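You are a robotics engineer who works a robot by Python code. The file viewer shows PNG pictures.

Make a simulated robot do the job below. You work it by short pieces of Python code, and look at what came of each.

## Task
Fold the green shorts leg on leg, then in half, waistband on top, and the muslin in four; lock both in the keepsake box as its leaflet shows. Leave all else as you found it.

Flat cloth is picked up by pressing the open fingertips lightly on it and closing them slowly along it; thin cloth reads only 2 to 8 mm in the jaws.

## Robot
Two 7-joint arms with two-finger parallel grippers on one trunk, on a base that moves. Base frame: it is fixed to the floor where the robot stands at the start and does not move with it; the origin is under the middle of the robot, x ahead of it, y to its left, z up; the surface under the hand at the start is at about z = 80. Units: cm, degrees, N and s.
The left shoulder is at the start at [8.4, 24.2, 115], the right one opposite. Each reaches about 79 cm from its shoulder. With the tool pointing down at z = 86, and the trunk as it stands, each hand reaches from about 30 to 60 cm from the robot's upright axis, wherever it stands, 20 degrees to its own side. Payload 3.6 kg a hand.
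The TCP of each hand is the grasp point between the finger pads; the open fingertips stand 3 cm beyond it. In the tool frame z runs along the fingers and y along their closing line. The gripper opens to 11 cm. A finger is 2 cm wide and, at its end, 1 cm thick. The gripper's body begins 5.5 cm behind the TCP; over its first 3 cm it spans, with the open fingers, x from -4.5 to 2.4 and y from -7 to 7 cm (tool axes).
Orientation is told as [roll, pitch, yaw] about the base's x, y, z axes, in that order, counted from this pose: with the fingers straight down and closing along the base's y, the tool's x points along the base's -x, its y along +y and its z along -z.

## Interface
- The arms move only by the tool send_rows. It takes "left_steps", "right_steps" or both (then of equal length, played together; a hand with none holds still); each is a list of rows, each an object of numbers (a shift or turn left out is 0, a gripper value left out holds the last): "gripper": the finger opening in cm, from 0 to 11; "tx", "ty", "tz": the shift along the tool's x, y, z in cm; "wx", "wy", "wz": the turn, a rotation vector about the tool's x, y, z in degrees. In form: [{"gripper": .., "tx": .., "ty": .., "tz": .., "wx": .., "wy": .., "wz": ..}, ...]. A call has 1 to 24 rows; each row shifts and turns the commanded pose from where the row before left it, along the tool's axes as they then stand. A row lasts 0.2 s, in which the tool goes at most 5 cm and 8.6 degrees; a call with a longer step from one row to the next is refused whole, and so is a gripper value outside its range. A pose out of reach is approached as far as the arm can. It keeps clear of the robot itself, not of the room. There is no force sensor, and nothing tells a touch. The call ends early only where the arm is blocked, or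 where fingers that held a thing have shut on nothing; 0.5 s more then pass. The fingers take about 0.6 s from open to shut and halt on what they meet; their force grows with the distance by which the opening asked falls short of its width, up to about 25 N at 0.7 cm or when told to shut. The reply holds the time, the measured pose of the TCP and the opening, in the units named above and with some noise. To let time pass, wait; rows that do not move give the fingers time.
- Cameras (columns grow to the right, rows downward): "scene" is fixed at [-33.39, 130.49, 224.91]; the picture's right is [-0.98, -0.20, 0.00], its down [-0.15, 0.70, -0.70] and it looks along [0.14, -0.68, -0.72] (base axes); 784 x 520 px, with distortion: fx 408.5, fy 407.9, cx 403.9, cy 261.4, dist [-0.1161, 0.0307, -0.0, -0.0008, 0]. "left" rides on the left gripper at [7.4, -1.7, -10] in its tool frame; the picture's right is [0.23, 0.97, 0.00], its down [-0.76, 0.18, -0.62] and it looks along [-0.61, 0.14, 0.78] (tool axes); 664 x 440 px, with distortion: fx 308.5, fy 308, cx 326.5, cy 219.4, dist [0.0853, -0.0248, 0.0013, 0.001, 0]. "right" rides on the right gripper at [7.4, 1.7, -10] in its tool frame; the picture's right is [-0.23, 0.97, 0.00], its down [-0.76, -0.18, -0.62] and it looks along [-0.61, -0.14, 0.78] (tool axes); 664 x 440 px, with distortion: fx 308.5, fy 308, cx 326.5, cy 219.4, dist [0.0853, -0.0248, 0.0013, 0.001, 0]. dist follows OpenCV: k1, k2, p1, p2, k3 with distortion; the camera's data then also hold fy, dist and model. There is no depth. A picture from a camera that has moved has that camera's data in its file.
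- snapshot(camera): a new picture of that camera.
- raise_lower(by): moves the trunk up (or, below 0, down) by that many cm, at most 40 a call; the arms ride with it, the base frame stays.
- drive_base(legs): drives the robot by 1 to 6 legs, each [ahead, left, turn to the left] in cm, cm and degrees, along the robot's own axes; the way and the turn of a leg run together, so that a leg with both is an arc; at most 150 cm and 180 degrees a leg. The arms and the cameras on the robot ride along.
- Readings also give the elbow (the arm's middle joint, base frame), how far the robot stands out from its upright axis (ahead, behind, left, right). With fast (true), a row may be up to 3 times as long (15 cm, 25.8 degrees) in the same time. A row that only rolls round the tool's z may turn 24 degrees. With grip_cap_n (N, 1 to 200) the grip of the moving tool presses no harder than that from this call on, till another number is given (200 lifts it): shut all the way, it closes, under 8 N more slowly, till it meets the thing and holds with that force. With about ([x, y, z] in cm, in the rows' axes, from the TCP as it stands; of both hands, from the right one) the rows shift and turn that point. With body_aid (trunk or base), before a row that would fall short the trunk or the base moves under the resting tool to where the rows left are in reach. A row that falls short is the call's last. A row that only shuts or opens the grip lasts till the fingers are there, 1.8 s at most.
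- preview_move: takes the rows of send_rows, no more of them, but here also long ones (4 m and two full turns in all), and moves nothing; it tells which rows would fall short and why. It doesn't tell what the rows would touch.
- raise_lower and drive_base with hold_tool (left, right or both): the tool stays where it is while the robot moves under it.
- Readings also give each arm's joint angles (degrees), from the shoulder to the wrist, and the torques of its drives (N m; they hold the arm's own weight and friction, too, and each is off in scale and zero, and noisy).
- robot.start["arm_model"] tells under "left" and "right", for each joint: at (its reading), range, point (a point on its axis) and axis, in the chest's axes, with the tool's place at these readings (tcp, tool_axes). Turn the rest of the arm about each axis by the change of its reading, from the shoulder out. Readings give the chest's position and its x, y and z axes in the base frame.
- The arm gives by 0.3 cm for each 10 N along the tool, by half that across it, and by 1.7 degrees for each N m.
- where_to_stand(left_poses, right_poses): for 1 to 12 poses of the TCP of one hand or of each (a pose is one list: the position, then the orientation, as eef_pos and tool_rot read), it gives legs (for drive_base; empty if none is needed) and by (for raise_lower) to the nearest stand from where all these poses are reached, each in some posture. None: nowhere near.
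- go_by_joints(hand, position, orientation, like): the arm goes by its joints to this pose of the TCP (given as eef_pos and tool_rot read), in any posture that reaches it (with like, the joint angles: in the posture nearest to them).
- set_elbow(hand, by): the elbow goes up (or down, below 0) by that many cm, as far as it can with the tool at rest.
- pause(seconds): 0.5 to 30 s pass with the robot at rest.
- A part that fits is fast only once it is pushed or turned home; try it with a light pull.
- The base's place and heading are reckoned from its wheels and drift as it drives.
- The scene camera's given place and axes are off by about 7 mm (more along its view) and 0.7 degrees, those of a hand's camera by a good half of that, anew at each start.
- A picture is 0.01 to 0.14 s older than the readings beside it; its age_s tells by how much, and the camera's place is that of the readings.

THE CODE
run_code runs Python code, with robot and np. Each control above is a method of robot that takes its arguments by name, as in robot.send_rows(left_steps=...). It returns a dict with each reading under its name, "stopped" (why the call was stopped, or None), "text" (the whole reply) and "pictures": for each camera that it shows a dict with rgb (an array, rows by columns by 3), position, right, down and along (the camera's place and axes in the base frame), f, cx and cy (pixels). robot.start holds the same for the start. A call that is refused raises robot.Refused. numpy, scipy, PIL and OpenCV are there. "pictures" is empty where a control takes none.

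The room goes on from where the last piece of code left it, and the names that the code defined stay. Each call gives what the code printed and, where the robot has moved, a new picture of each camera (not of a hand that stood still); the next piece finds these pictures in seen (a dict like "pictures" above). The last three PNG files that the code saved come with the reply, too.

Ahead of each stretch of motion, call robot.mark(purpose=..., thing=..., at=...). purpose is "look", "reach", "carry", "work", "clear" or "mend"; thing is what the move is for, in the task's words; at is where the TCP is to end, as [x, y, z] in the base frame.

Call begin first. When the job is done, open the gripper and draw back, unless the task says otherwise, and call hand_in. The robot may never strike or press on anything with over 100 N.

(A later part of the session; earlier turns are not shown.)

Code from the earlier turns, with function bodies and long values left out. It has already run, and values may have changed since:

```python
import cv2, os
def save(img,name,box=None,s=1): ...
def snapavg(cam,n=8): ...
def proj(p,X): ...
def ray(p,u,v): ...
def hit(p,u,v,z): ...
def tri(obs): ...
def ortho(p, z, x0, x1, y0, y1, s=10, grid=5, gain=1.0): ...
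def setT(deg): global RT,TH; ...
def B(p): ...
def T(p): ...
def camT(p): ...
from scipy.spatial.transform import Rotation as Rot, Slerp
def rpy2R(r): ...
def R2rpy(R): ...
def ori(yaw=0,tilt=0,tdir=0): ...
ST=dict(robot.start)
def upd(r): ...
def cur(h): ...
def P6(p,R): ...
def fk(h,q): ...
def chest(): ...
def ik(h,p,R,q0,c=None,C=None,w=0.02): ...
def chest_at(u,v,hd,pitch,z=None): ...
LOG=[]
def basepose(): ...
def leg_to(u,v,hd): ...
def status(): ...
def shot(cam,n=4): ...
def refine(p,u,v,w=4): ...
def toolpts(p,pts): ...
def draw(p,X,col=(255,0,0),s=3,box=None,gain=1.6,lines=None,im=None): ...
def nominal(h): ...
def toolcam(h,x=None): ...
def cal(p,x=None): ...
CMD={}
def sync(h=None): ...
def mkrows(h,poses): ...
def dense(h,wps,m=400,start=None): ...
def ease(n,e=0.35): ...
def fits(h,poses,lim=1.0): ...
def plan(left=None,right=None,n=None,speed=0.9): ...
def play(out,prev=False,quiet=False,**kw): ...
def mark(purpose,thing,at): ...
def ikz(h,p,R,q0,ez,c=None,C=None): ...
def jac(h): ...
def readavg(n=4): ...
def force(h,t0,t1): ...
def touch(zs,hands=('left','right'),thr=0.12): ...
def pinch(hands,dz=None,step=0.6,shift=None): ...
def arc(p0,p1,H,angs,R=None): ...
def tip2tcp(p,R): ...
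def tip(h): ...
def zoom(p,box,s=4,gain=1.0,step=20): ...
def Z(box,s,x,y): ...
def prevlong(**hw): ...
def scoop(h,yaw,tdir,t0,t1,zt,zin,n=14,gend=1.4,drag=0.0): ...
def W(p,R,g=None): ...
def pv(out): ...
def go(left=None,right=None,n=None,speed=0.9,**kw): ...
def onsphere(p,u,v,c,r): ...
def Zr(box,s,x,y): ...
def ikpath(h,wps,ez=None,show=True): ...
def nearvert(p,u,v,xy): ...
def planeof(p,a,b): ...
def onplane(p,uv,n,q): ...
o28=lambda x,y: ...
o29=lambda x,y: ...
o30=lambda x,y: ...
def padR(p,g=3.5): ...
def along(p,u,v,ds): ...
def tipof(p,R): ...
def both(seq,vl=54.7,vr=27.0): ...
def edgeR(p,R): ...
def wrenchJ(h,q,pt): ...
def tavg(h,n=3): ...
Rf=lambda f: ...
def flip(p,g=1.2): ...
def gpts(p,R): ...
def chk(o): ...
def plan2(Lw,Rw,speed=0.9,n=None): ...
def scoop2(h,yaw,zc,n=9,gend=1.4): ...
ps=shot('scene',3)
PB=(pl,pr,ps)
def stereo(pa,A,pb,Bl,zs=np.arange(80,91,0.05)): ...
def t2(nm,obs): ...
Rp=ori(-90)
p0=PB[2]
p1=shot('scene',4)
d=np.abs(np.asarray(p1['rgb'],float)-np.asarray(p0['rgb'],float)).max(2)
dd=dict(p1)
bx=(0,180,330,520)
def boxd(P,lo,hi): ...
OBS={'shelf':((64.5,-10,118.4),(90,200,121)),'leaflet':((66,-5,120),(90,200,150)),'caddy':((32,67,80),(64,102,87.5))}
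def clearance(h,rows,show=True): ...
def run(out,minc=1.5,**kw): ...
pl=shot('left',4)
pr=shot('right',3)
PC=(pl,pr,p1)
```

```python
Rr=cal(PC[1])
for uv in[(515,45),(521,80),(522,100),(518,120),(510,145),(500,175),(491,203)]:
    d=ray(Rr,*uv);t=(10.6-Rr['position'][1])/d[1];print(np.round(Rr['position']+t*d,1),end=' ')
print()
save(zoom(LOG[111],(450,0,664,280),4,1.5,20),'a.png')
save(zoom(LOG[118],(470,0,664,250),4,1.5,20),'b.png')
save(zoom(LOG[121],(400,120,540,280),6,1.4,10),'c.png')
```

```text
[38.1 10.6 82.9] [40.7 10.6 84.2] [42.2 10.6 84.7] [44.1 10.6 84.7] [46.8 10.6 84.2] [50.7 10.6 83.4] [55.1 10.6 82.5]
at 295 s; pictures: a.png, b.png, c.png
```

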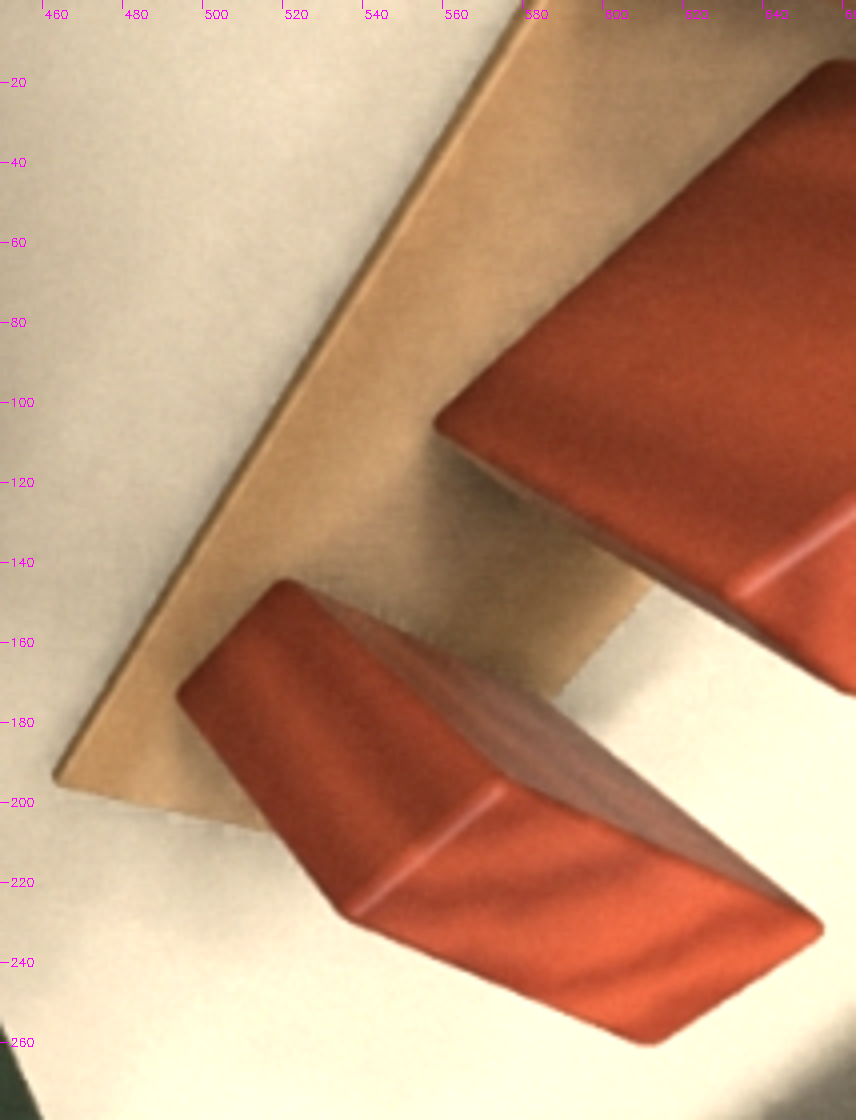

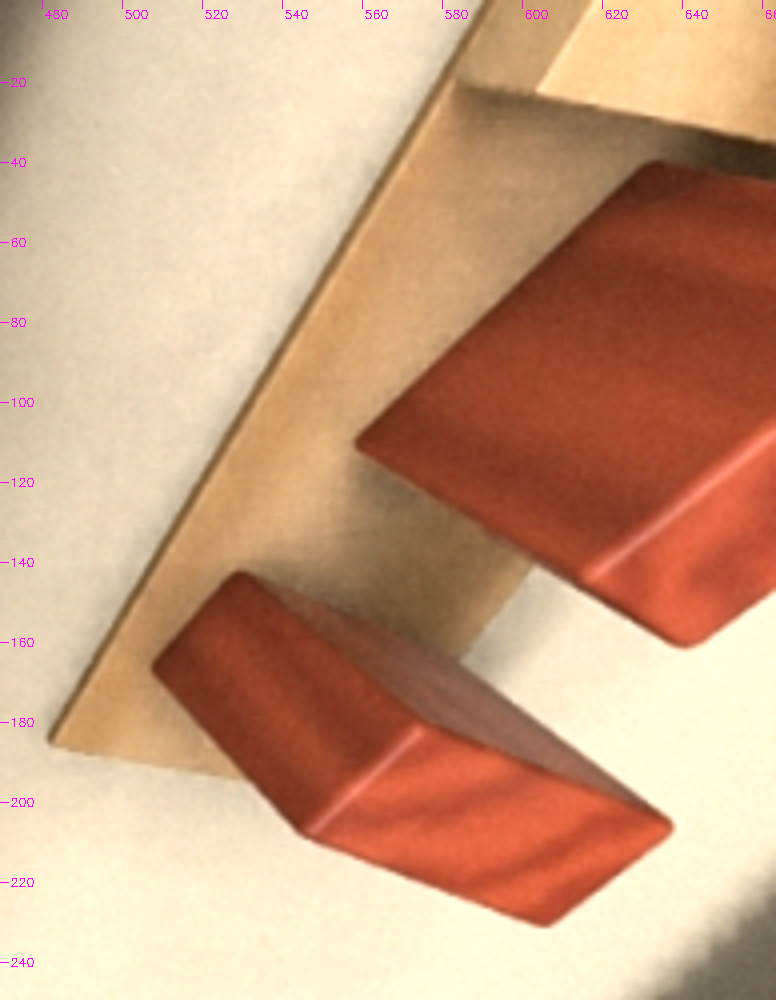

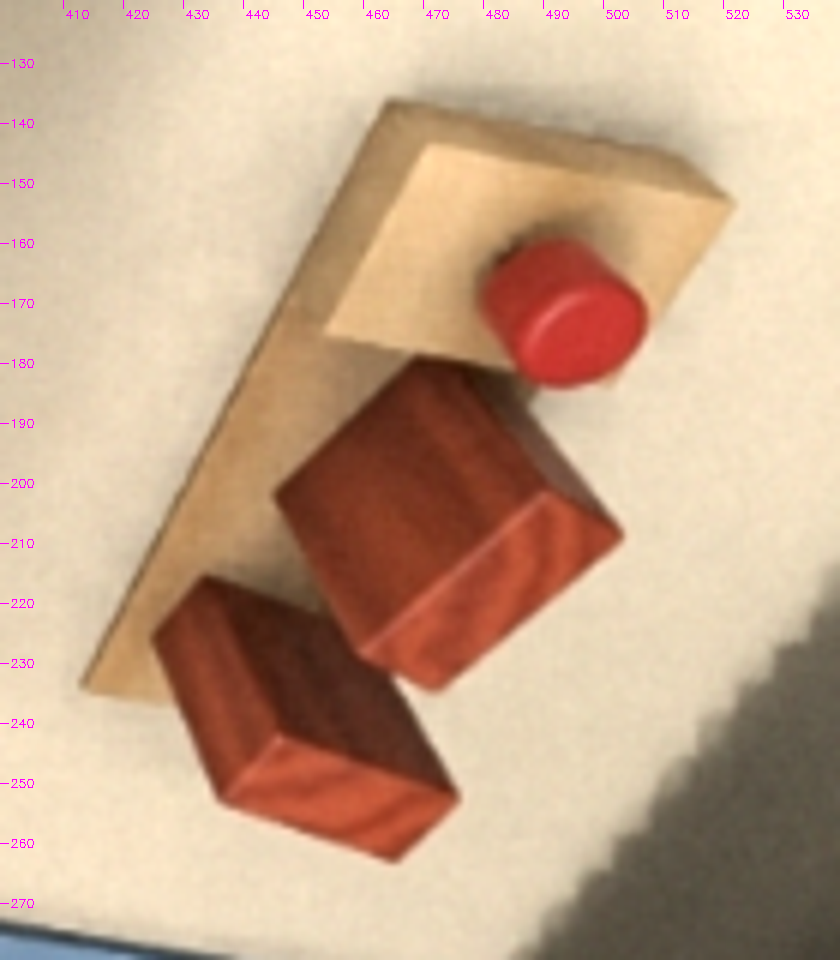

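```python
from scipy.optimize import least_squares
def corner(b,dims,c):
    a=np.radians(b[2]);x,y=c[0]*dims[0]/2,c[1]*dims[1]/2
    return np.array([b[0]+x*np.cos(a)-y*np.sin(a),b[1]+x*np.sin(a)+y*np.cos(a),dims[2]+c[2]*dims[3]])
C1=[(-1,1,1),(1,1,1),(1,-1,1),(-1,-1,1),(-1,1,0),(-1,-1,0)]
OB=[]
for p,old,pts in[(PC[0],0,[(406.5,75),(464,101),(444,130.5),(389.5,105),(394,56.5),(380,83)]),(LOG[111],1,[(575,194.5),(657,231.5),(612,262),(535,229),(521,143),(492.5,173)]),(LOG[118],1,[(574.5,180),(639,206),(606,232),(544.5,208.5),(529,141.5),(506.5,166)]),(LOG[121],1,[(446,242),(476.5,252.3),(465,263.7),(435.5,253),(433.5,215),(424.3,225.5)])]:
    OB+=[(0,cal(p),old,c,uv) for c,uv in zip(C1,pts)]
for p,old,l in[(LOG[121],1,[((-1,1,1),(459.5,229)),((-1,-1,1),(472,235.3)),((1,-1,1),(504,208.7)),((1,1,1),(490.5,201)),((-1,1,0),(444.5,202)),((1,1,0),(469,178))]),(LOG[118],1,[((-1,1,1),(614.5,145)),((-1,-1,1),(641,162.5)),((-1,1,0),(557,110)),((1,1,0),(632,38.5))]),(LOG[111],1,[((-1,1,1),(631,149)),((-1,1,0),(556.5,105)),((1,1,0),(656,13))]),(PC[0],0,[((-1,1,1),(430.5,36)),((-1,-1,1),(454.5,55.3)),((-1,1,0),(411,24.5))])]:
    OB+=[(1,cal(p),old,c,uv) for c,uv in l]
def res(x):
    r=[]
    for k,p,old,c,uv in OB:
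        X=corner(x[3*k:3*k+3],x[6:10],c)+(np.r_[x[10:12],0] if old else 0);r+=list(proj(p,X)-uv)
    return np.array(r)
s=least_squares(res,[66,26,-15,66,32,73,4.5,2,80.7,5,0,0]);print(np.round(s.x,2),np.sqrt(np.mean(s.fun**2)));XB=s.x
print('pin top',hit(cal(LOG[121]),497,175.5,85.5),hit(cal(LOG[121]),497,175.5,86.5))
```

```text
[66.01 26.7  -9.77 66.07 32.01 73.31  4.31  2.01 80.94  5.26 -0.09  0.11] 1.0716873164088114
pin top [64.95108818 37.35196317 85.5       ] [64.22474883 37.7786339  86.5       ]
at 295 s; pictures: none, as the robot has not moved
```

```python
Rg=ori(-99.8)
g1=np.array([66.0,26.7])+0.3*Rg[:2,0];print(g1)
o=plan(left=[W((59.8,25,91),ori(-93),6.3),W((62,26,88.8),ori(-97),6.3),W((*g1,87.6),Rg,6.3)],speed=0.6)
print([round(clearance('left',[r],False),1) for r in o['left']])
mark('reach','cedar block',tip2tcp((*g1,84.2),Rg))
run(o,minc=0);status()
pl=shot('left',4)
z=zoom(pl,(230,20,470,240),4,1.6,20)
def drawbox(z,p,box,s,b,dims,col=(0,255,0)):
    P={c:(proj(p,corner(b,dims,c))+0.5-box[:2])*s for c in[(i,j,k) for i in(-1,1) for j in(-1,1) for k in(0,1)]}
    for a in P:
        for c in P:
            if sum(x!=y for x,y in zip(a,c))==1: cv2.line(z,tuple(np.round(P[a]).astype(int)),tuple(np.round(P[c]).astype(int)),col,1)
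    return z
z=drawbox(np.ascontiguousarray(z),cal(pl),np.array((230,20,470,240)),4,XB[:3],XB[6:10]);save(z,'zl.png')
```

```text
[66.05106285 26.99562237]
[1.2, 2.7, 3.2, 3.7, 3.7]
left clear {'shelf': 1.2, 'leaflet': 3.4} q [ 118.   23. -115.   60.  140.  -95.  -39.] elb [ 40.  40. 114.]
rows 5 err {'left': [-0.06, 0.01, 0.01]} w {'left': 6.36}
left [65.99 27.01 90.61] [   0.1   -0.1 -100. ] w 6.36 q [118, 24, -114, 61, 138, -96, -38] elb [ 40.  40. 113.]
right [35.99 -8.68 99.94] [11.9 -0.1 -0.1] w 2.97 q [131, 51, -94, 137, 142, -93, 113] elb [ 31. -41. 118.]
t 296.3 base [0.6  5.32 0.2 ] chest [  9.4   5.5 108.5] pitch 14.7 [-19.8, 56.5] stopped: None
at 296 s; pictures: scene, left, zl.png
```

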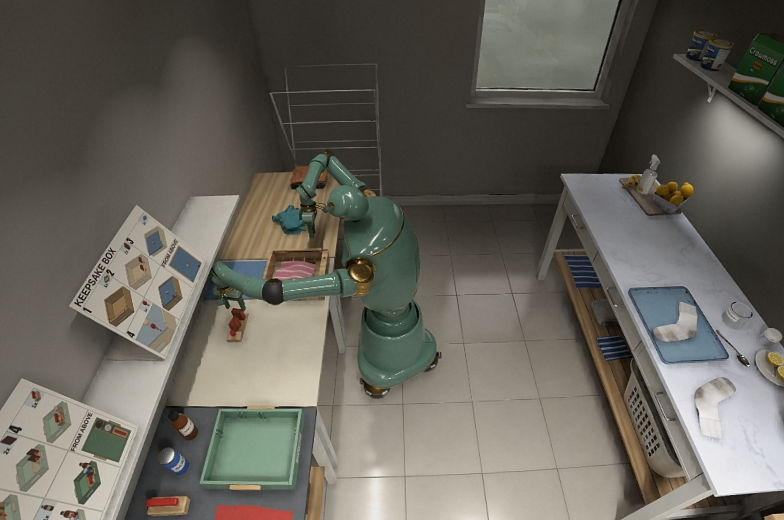

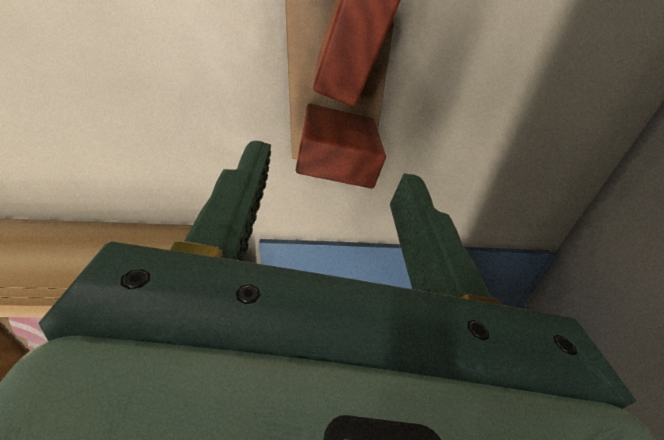

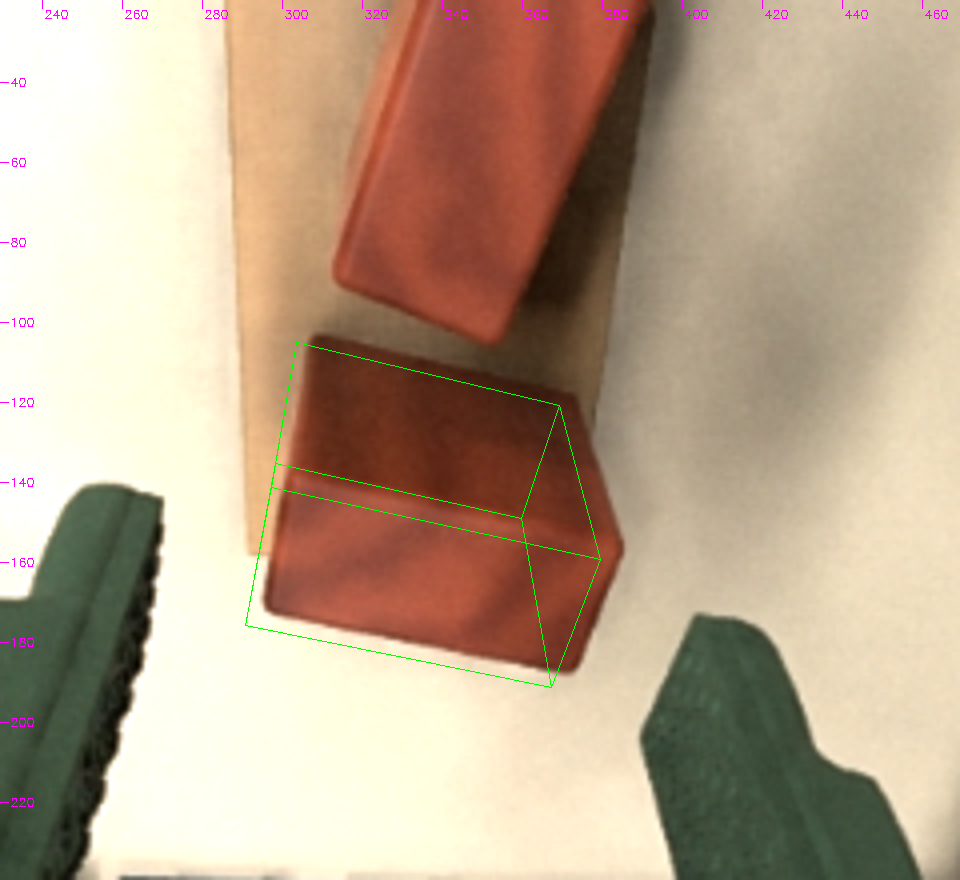

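```python
g1=np.array([66.28,27.15])
o=plan(left=[W((*g1,84.2),Rg,5.6)],n=3)
o['left']+=[W((*g1,84.2),Rg,g) for g in(4.8,4.2,3.0,3.0)]
run(o)
pl=shot('left',3);PG=pl
print(ST['left_width'])
save(zoom(pl,(230,20,470,260),4,1.6,20),'zl.png')
```

```text
left clear {'shelf': 4.7, 'leaflet': 6.6} q [ 114.   23. -114.   59.  136.  -93.  -41.] elb [ 41.  40. 112.]
rows 7 err {'left': [-0.01, -0.07, 0.02]} w {'left': 4.51}
4.51
at 299 s; pictures: scene, left, zl.png
```

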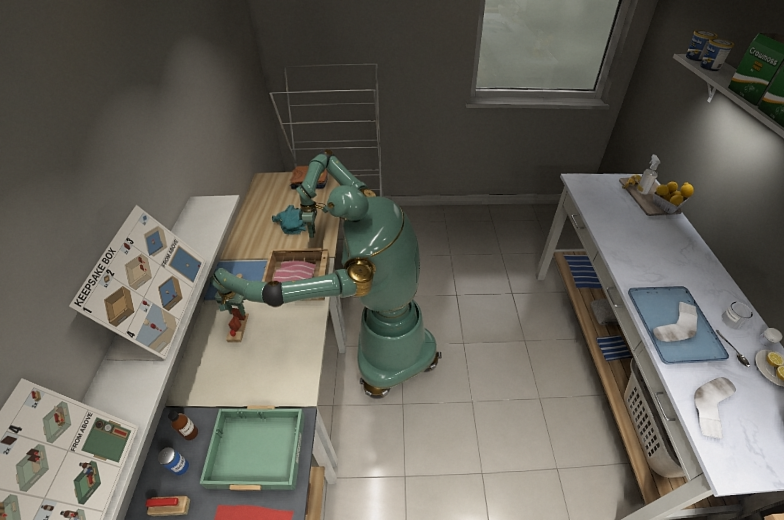

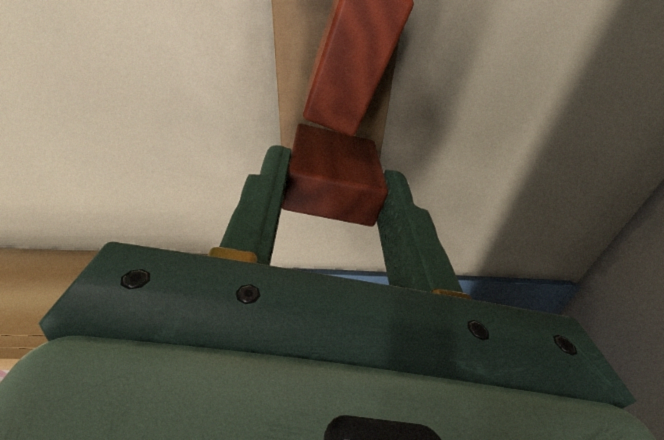

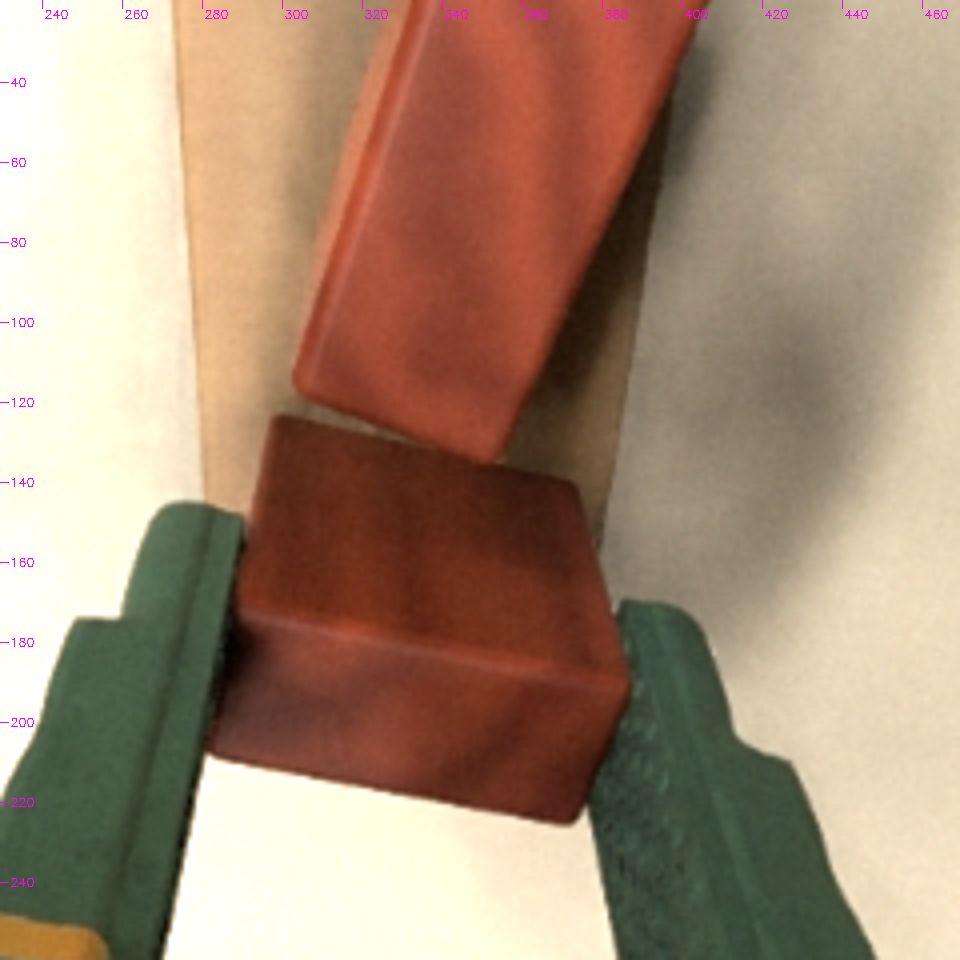

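```python
def inhand(p,pts,L0,T0=None):
    c=toolcam(p['cam'])
    def X(x,k):  # x: centre of top (3), rotvec (3), thickness, height ; k=(sy,sx,top)
        return x[:3]+Rot.from_rotvec(np.radians(x[3:6])).apply([k[1]*x[6]/2,k[0]*L0/2,(1-k[2])*x[7]])
    def f(x): return np.r_[np.concatenate([proj(c,X(x,k))-uv for k,uv in pts]),0.5*x[3:6],5*(x[6]-2.1),5*(x[7]-5.3)]
    s=least_squares(f,[0,0,1,0,0,0,2.1,5.3]);print('in hand',np.round(s.x,2),'rms',np.sqrt(np.mean(s.fun**2)).round(2));return s.x
print(Rg[:,1])
IH=inhand(PG,[((-1,1,1),(288,171.5)),((1,1,1),(387,189.5)),((1,-1,1),(373,226.5)),((-1,-1,1),(279.5,208)),((-1,1,0),(297.5,122.5)),((1,1,0),(373.5,139.5))],4.55)
Ri=ori(-90)
mark('carry','cedar block',tip2tcp((49.7,-5.4,84),Ri))
o=plan(left=[W((66.2,27.1,86.3),Rg),W((61,25,89.2),ori(-97)),W((53.5,19,93.8),ori(-93)),W((50.2,3,94),Ri),W((49.75,-3.6,91.5),Ri),W((49.7,-4.7,88.6),Ri)],speed=0.75)
run(o);status()
pl=shot('left',4);pr=shot('right',4)
save(zoom(pl,(230,20,470,260),4,1.7,20),'zl.png')
save(zoom(pr,(280,60,440,270),5,1.3,20),'zr.png')
```

```text
[ 0.9854079 -0.1702095  0.       ]
in hand [-0.47  0.01  1.67  0.07  0.04 -0.48  2.12  5.4 ] rms 0.63
left clear {'shelf': 3.2, 'leaflet': 5.3} q [ 128.  -11. -116.   73.  146.  -84.    7.] elb [ 39.  21. 119.]
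rows 16 err {'left': [-0.1, -0.1, -0.09]} w {'left': 4.51}
left [49.6  -4.8  91.51] [  0.2   0.2 -90.1] w 4.51 q [124, -10, -110, 74, 141, -89, 12] elb [ 40.  22. 117.]
right [35.99 -8.7  99.93] [11.9 -0.1 -0.1] w 2.97 q [131, 51, -94, 137, 142, -93, 113] elb [ 31. -41. 118.]
t 302.5 base [0.6  5.32 0.2 ] chest [  9.4   5.5 108.6] pitch 14.7 [-19.8, 56.5] stopped: None
at 302 s; pictures: scene, left, zl.png, zr.png
```

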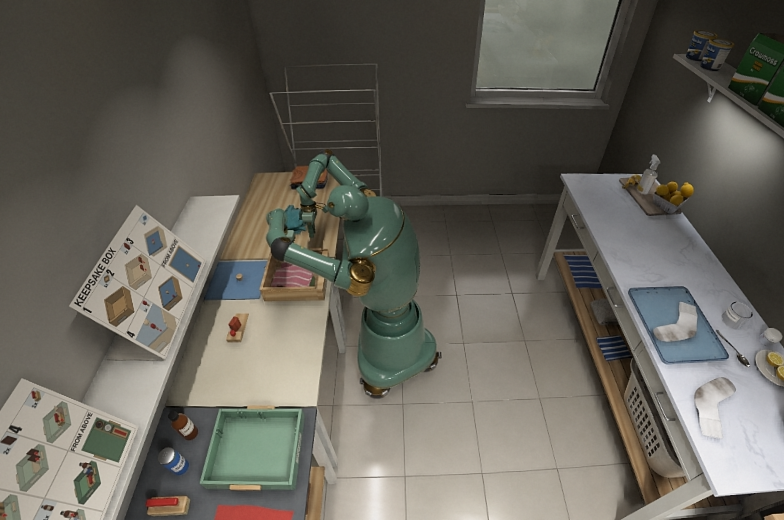

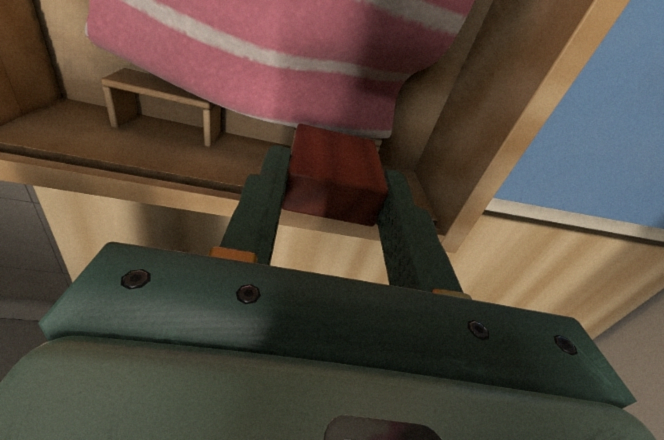

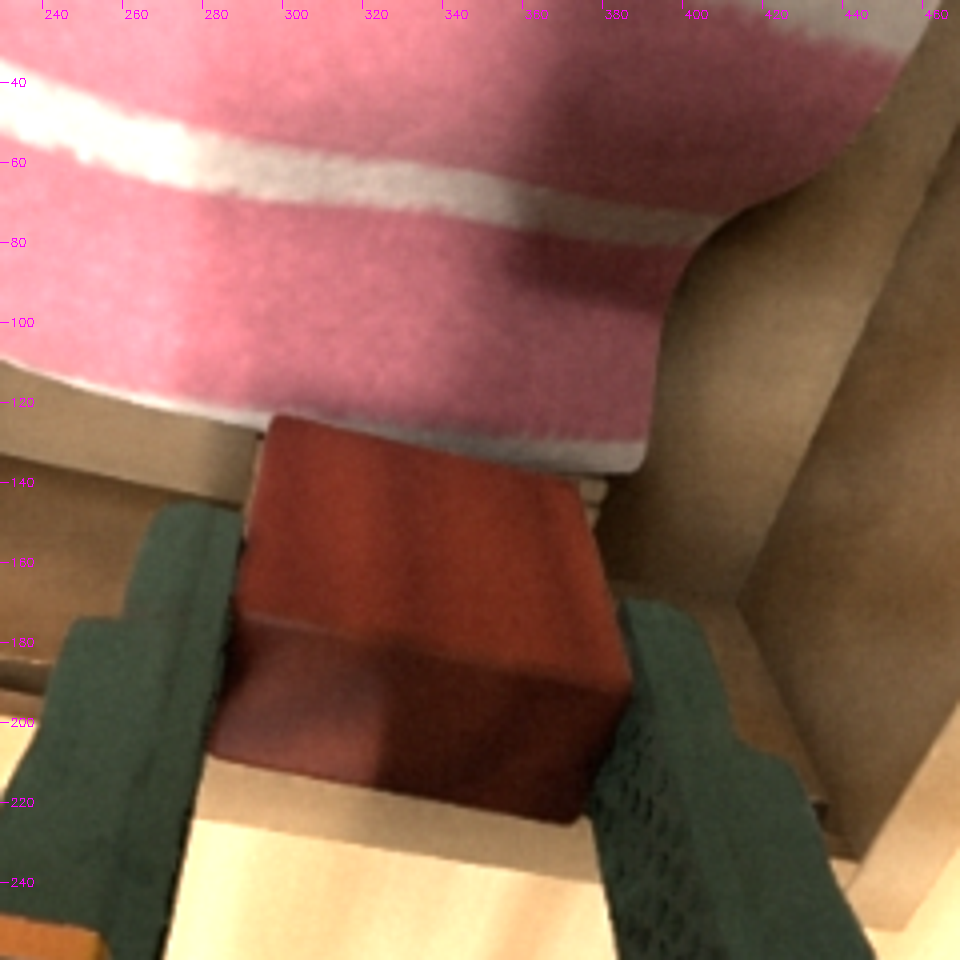

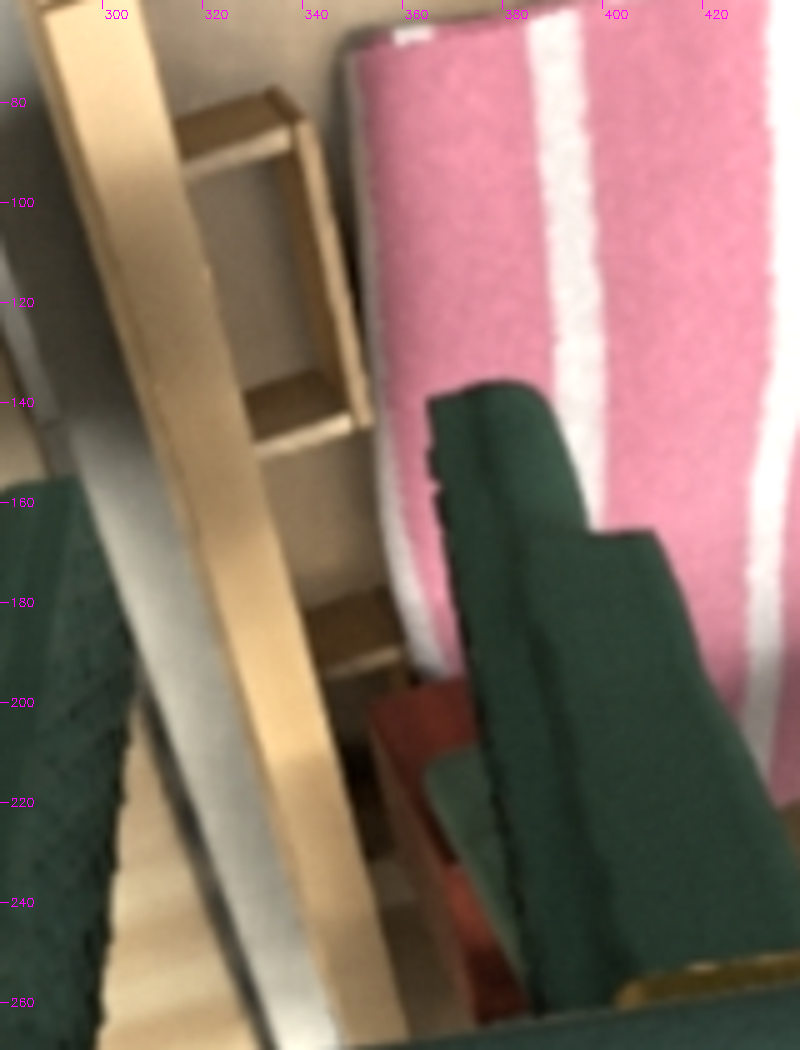

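```python
L,Rr=cal(pl),cal(pr)
save(zoom(pl,(80,50,250,170),6,1.7,10),'zl.png')
def blk(IH,p,L0=4.55):
    o={}
    for sy in(-1,1):
        for sx in(-1,1):
            o[(sy,sx)]=p['tcp']+p['R']@(IH[:3]+Rot.from_rotvec(np.radians(IH[3:6])).apply([sx*IH[6]/2,sy*L0/2,IH[7]]))
    return o
Bk=blk(IH,pl)
for k,X in Bk.items(): print(k,np.round(X,2),np.round(proj(Rr,X),1))
for z in(82.8,83.1,83.4): print(z,np.round(hit(L,381,139.5,z),2),np.round(hit(L,101,80.5,z),2),np.round(hit(L,212,103,z),2),np.round(hit(L,110,127,z),2),np.round(hit(L,206,146,z),2))
print('R: block corner',np.round(hit(Rr,353,200.5,84.1),2),np.round(hit(Rr,353,200.5,84.45),2))
print('R: pocket',np.round(hit(Rr,361,188.5,82.8),2),np.round(hit(Rr,354,144,82.8),2),np.round(hit(Rr,341,83.3,82.8),2))
```

```text
(-1, -1) [47.36 -6.32 84.43] [347.6 203.4]
(-1, 1) [47.35 -4.2  84.43] [367.7 196.9]
(1, -1) [51.91 -6.29 84.44] [355.7 236.1]
(1, 1) [51.9  -4.17 84.44] [374.2 230.2]
82.8 [52.76 -4.7  82.8 ] [36.41 -5.18 82.8 ] [42.28 -4.91 82.8 ] [36.34 -7.92 82.8 ] [41.9  -7.79 82.8 ]
83.1 [52.68 -4.59 83.1 ] [36.59 -5.06 83.1 ] [42.36 -4.79 83.1 ] [36.52 -7.75 83.1 ] [41.99 -7.62 83.1 ]
83.4 [52.59 -4.47 83.4 ] [36.76 -4.93 83.4 ] [42.45 -4.67 83.4 ] [36.7  -7.59 83.4 ] [42.08 -7.45 83.4 ]
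R: block corner [47.46 -5.67 84.1 ] [47.21 -5.72 84.45]
R: pocket [47.24 -4.39 82.8 ] [42.18 -4.23 82.8 ] [36.67 -4.37 82.8 ]
at 302 s; pictures: zl.png
```

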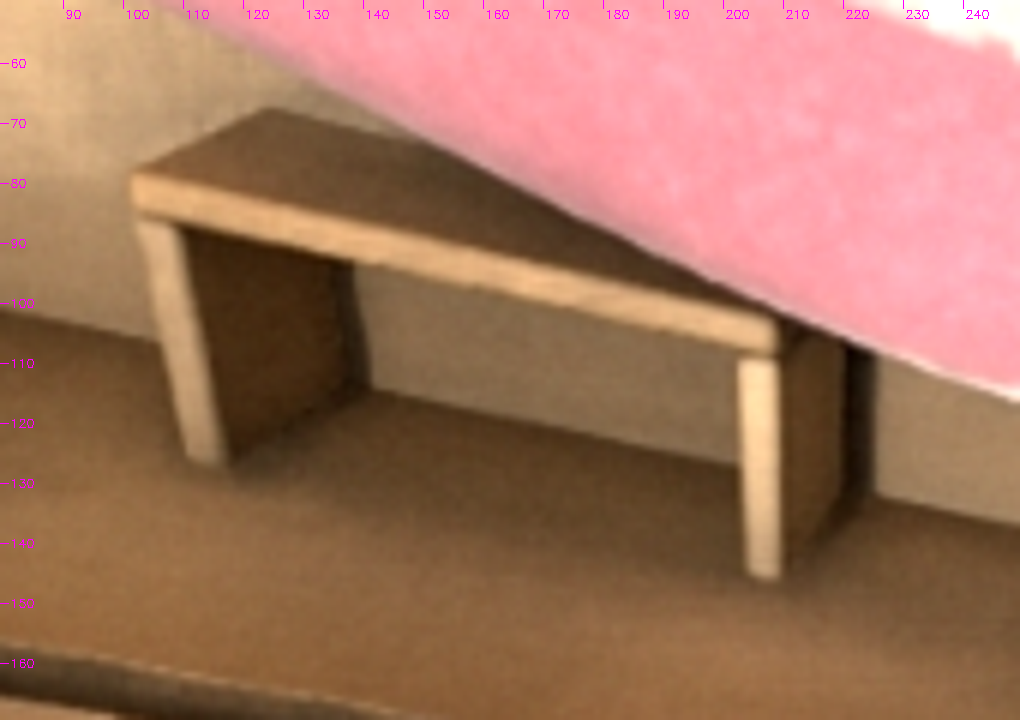

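```python
Ri=ori(-89.5)
go(left=[W((49.95,-5.85,87.6),Ri)],n=3)
print(cur('left')[0])
pl=shot('left',4);pr=shot('right',4)
save(zoom(pl,(260,80,420,200),6,1.9,10),'zl.png')
save(zoom(pr,(320,160,400,260),9,1.6,10),'zr.png')
```

```text
left clear {'shelf': 12.0, 'leaflet': 14.1} q [ 122.  -12. -110.   70.  141.  -89.   12.] elb [ 40.  21. 116.]
rows 3 err {'left': [-0.08, -0.03, -0.08]} w {'left': 4.51}
[49.86579122 -5.87801547 90.52      ]
at 303 s; pictures: scene, left, zl.png, zr.png
```

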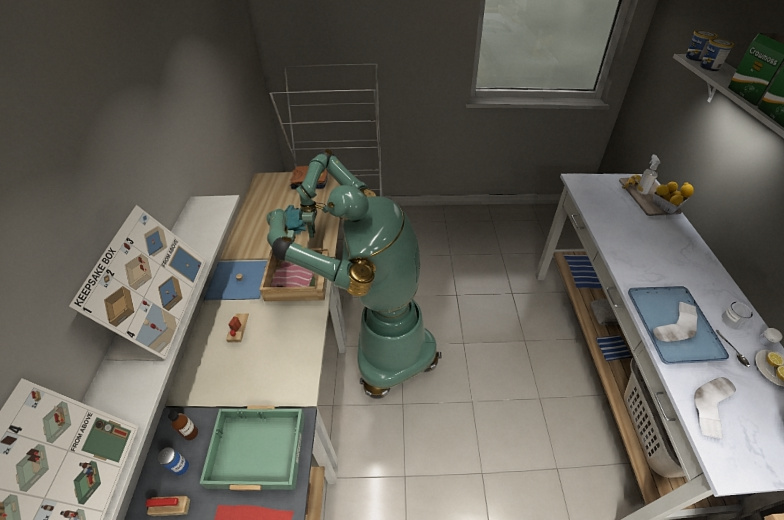

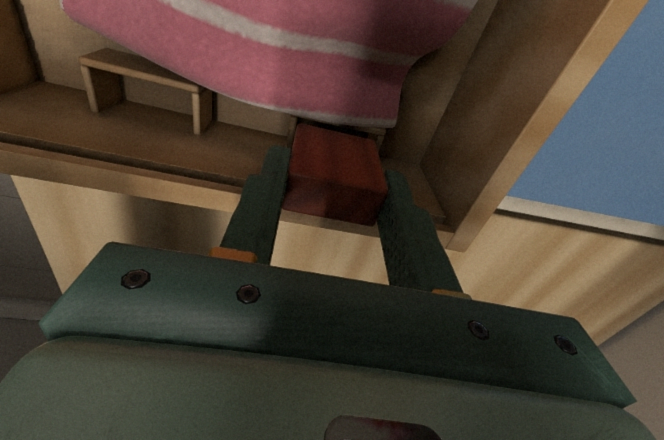

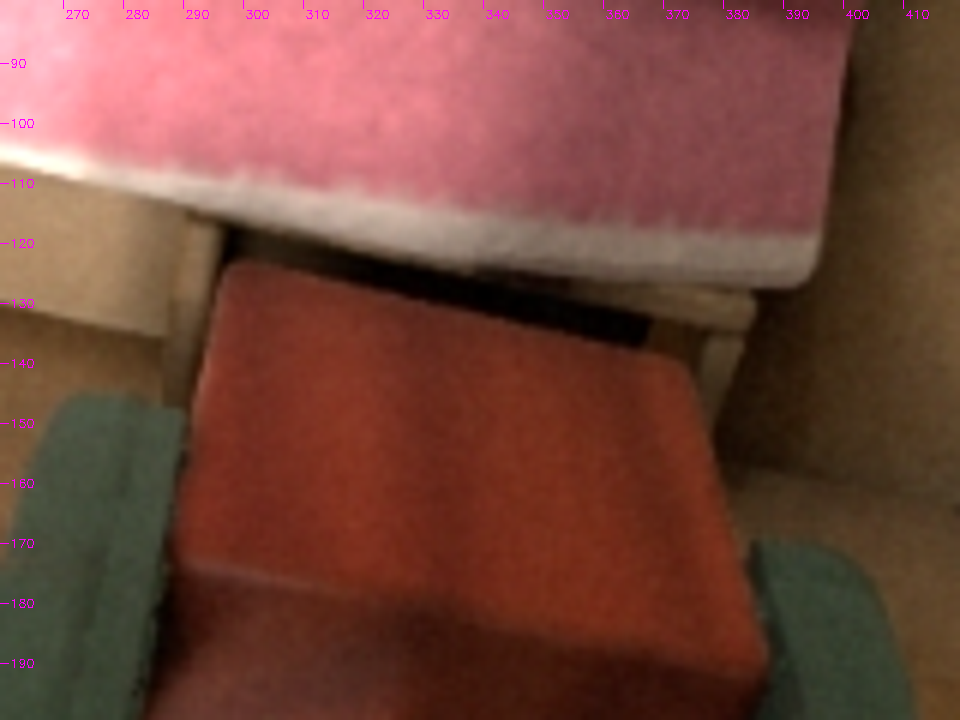

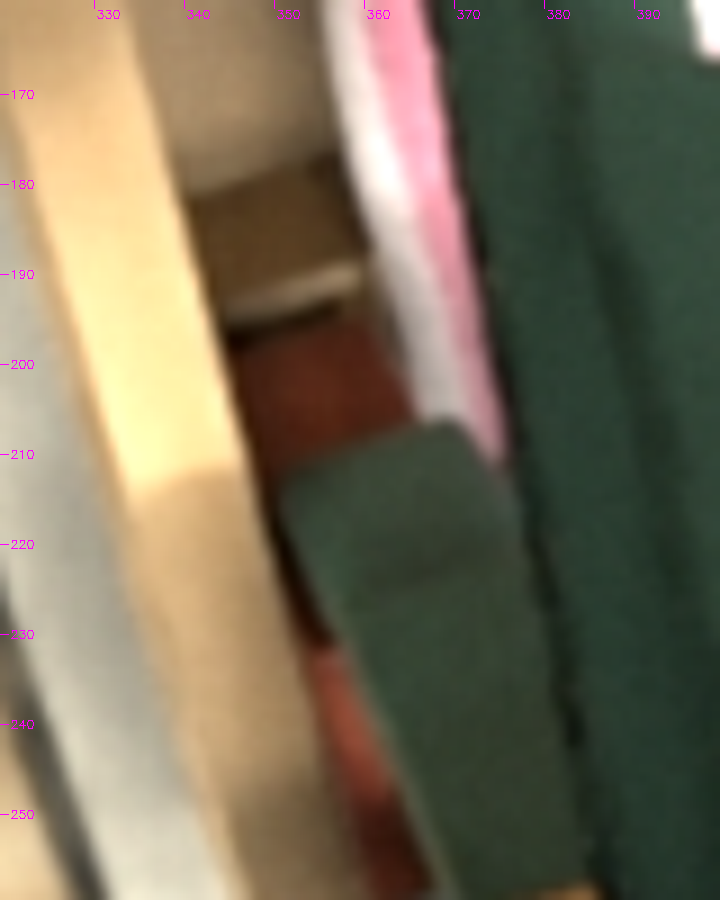

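```python
def down(h,xy,R,zs,thr=0.25):
    t0=np.array(ST[h+'_joint torques']);e0=cur(h)[0]-CMD[h][0]
    for z in zs:
        play({h:[W((*xy,z),R)]},quiet=True)
        e=cur(h)[0]-CMD[h][0];F=force(h,t0,ST[h+'_joint torques'])
        print('tip z',z,'err',np.round(e,2),'F',np.round(F,1),'w',ST[h+'_width'])
        if e[2]-e0[2]>thr: break
mark('work','cedar block',tip2tcp((50,-5.95,84.6),Ri))
down('left',(50.0,-5.95),Ri,[86.8,85.9,85.2,84.8,84.5,84.2],thr=0.3)
pl=shot('left',4);pr=shot('right',4)
save(zoom(pl,(260,80,420,240),5,1.9,10),'zl.png')
save(zoom(pr,(320,160,400,260),9,1.6,10),'zr.png')
```

```text
tip z 86.8 err [-0.02 -0.01 -0.03] F [1.6 0.9 0.5] w 4.51
tip z 85.9 err [-0.09 -0.01 -0.09] F [1.2 0.2 0.2] w 4.51
tip z 85.2 err [-0.01 -0.01  0.  ] F [1.2 0.7 1.4] w 4.51
tip z 84.8 err [-0.01 -0.02 -0.06] F [ 1.8 -0.5 -1.5] w 4.51
tip z 84.5 err [-0.03 -0.01  0.15] F [0.9 0.8 5.5] w 4.51
tip z 84.2 err [-0.02 -0.02  0.44] F [ 1.5  2.1 12. ] w 4.51
at 307 s; pictures: scene, left, zl.png, zr.png
```

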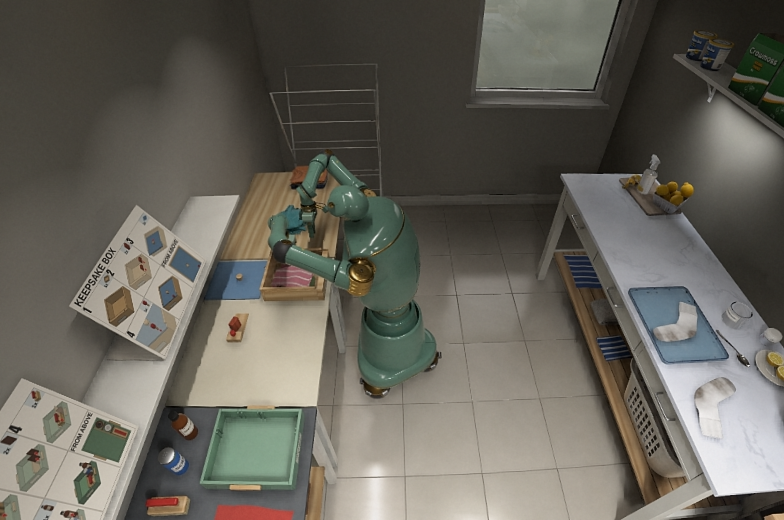

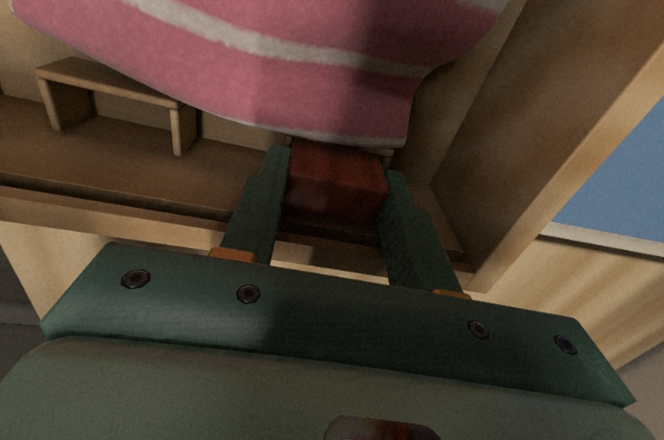

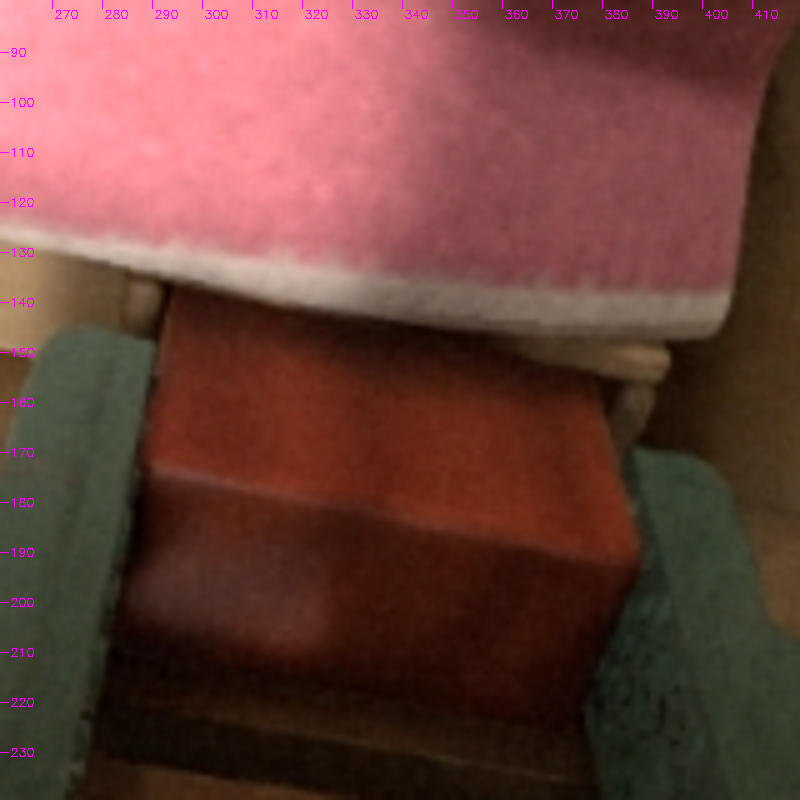

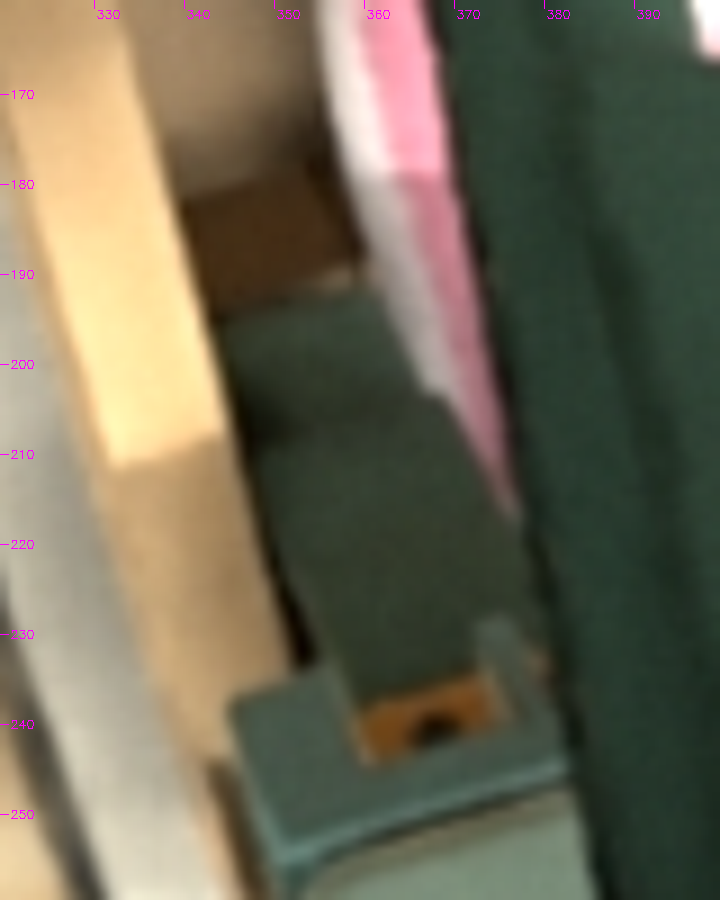

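```python
def step(h,xy,R,z,t0,g=None):
    play({h:[W((*xy,z),R,g)]},quiet=True)
    p,Rm=cur(h);e=p-CMD[h][0];F=force(h,t0,ST[h+'_joint torques'])
    print('cmd',z,'tip',np.round(tipof(p,Rm),2),'err',np.round(e,2),'F',np.round(F,1),'w',ST[h+'_width']);return e,F
t12=np.array(ST['left_joint torques'])
for z in(83.9,83.6): e,F=step('left',(50,-5.95),Ri,z,t12)
pl=shot('left',3)
save(zoom(pl,(260,80,420,240),5,1.9,10),'zl.png')
```

```text
cmd 83.9 tip [50.05 -5.95 84.58] err [ 0.04 -0.01  0.68] F [ 0.7 -0.7  5.5] w 4.51
cmd 83.6 tip [50.06 -5.99 84.31] err [ 0.04 -0.04  0.71] F [ 0.2 -0.3  6.2] w 4.51
at 308 s; pictures: scene, left, zl.png
```

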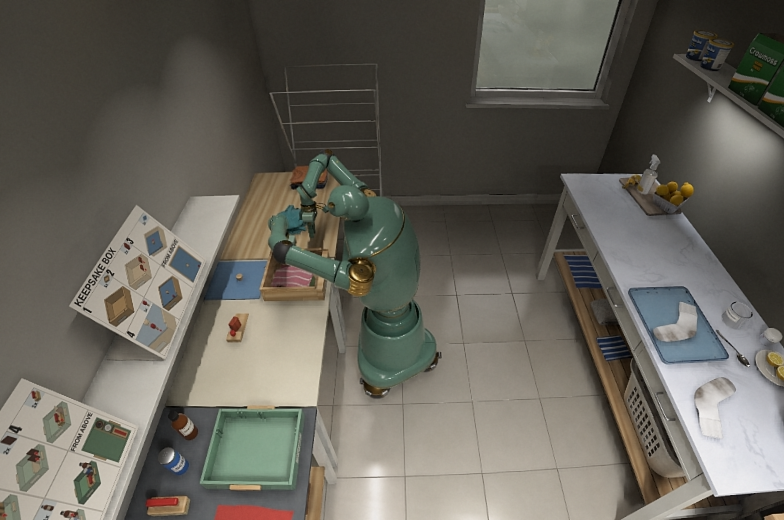

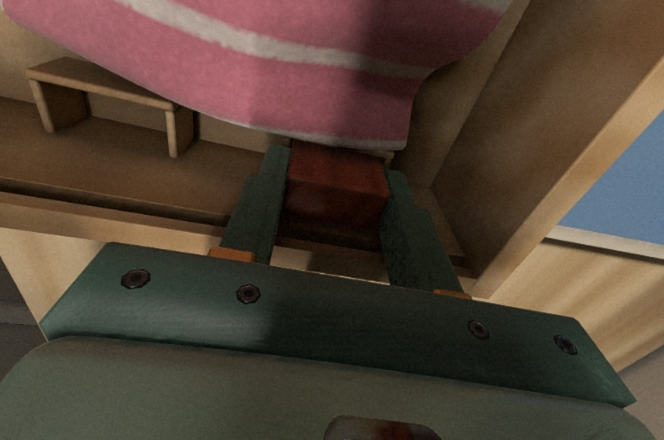

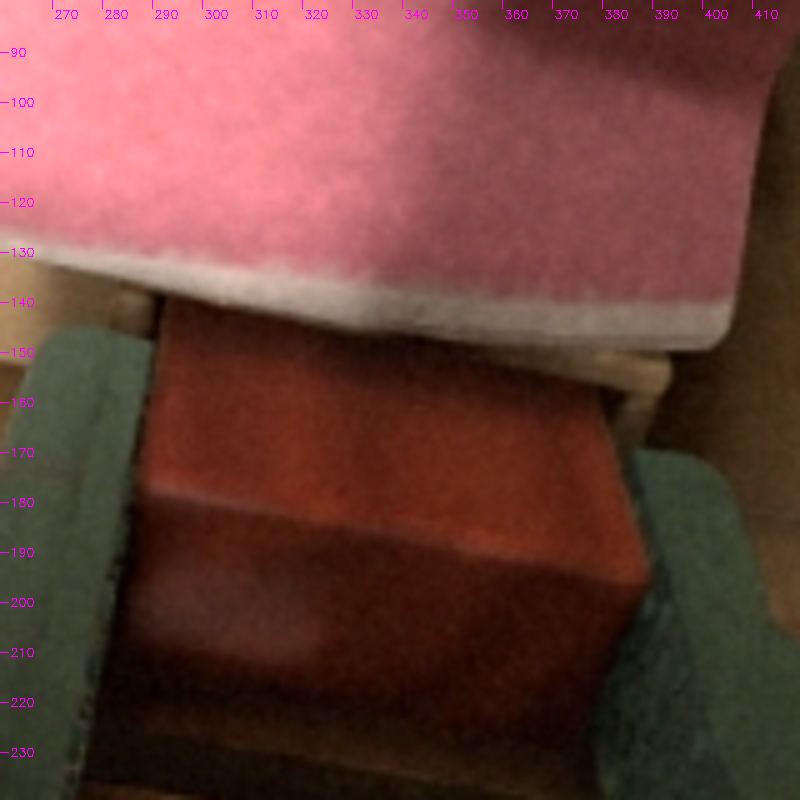

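```python
e,F=step('left',(50,-5.95),Ri,84.35,t12)
t0=np.array(ST['left_joint torques'])
for z in(84.6,84.8):
    e,F=step('left',(50,-5.95),Ri,z,t0)
    if e[2]<-0.25: break
pl=shot('left',3)
save(zoom(pl,(260,80,420,240),5,1.9,10),'zl.png')
```

```text
cmd 84.35 tip [50.05 -5.99 84.31] err [ 0.04 -0.05 -0.04] F [  0.3  -1.7 -11. ] w 4.51
cmd 84.6 tip [49.92 -5.98 84.52] err [-0.09 -0.04 -0.08] F [-0.8 -0.9 -2.1] w 4.51
cmd 84.8 tip [49.99 -5.99 84.69] err [-0.01 -0.06 -0.11] F [ 0.5 -2.4 -3.4] w 4.51
at 309 s; pictures: scene, left, zl.png
```

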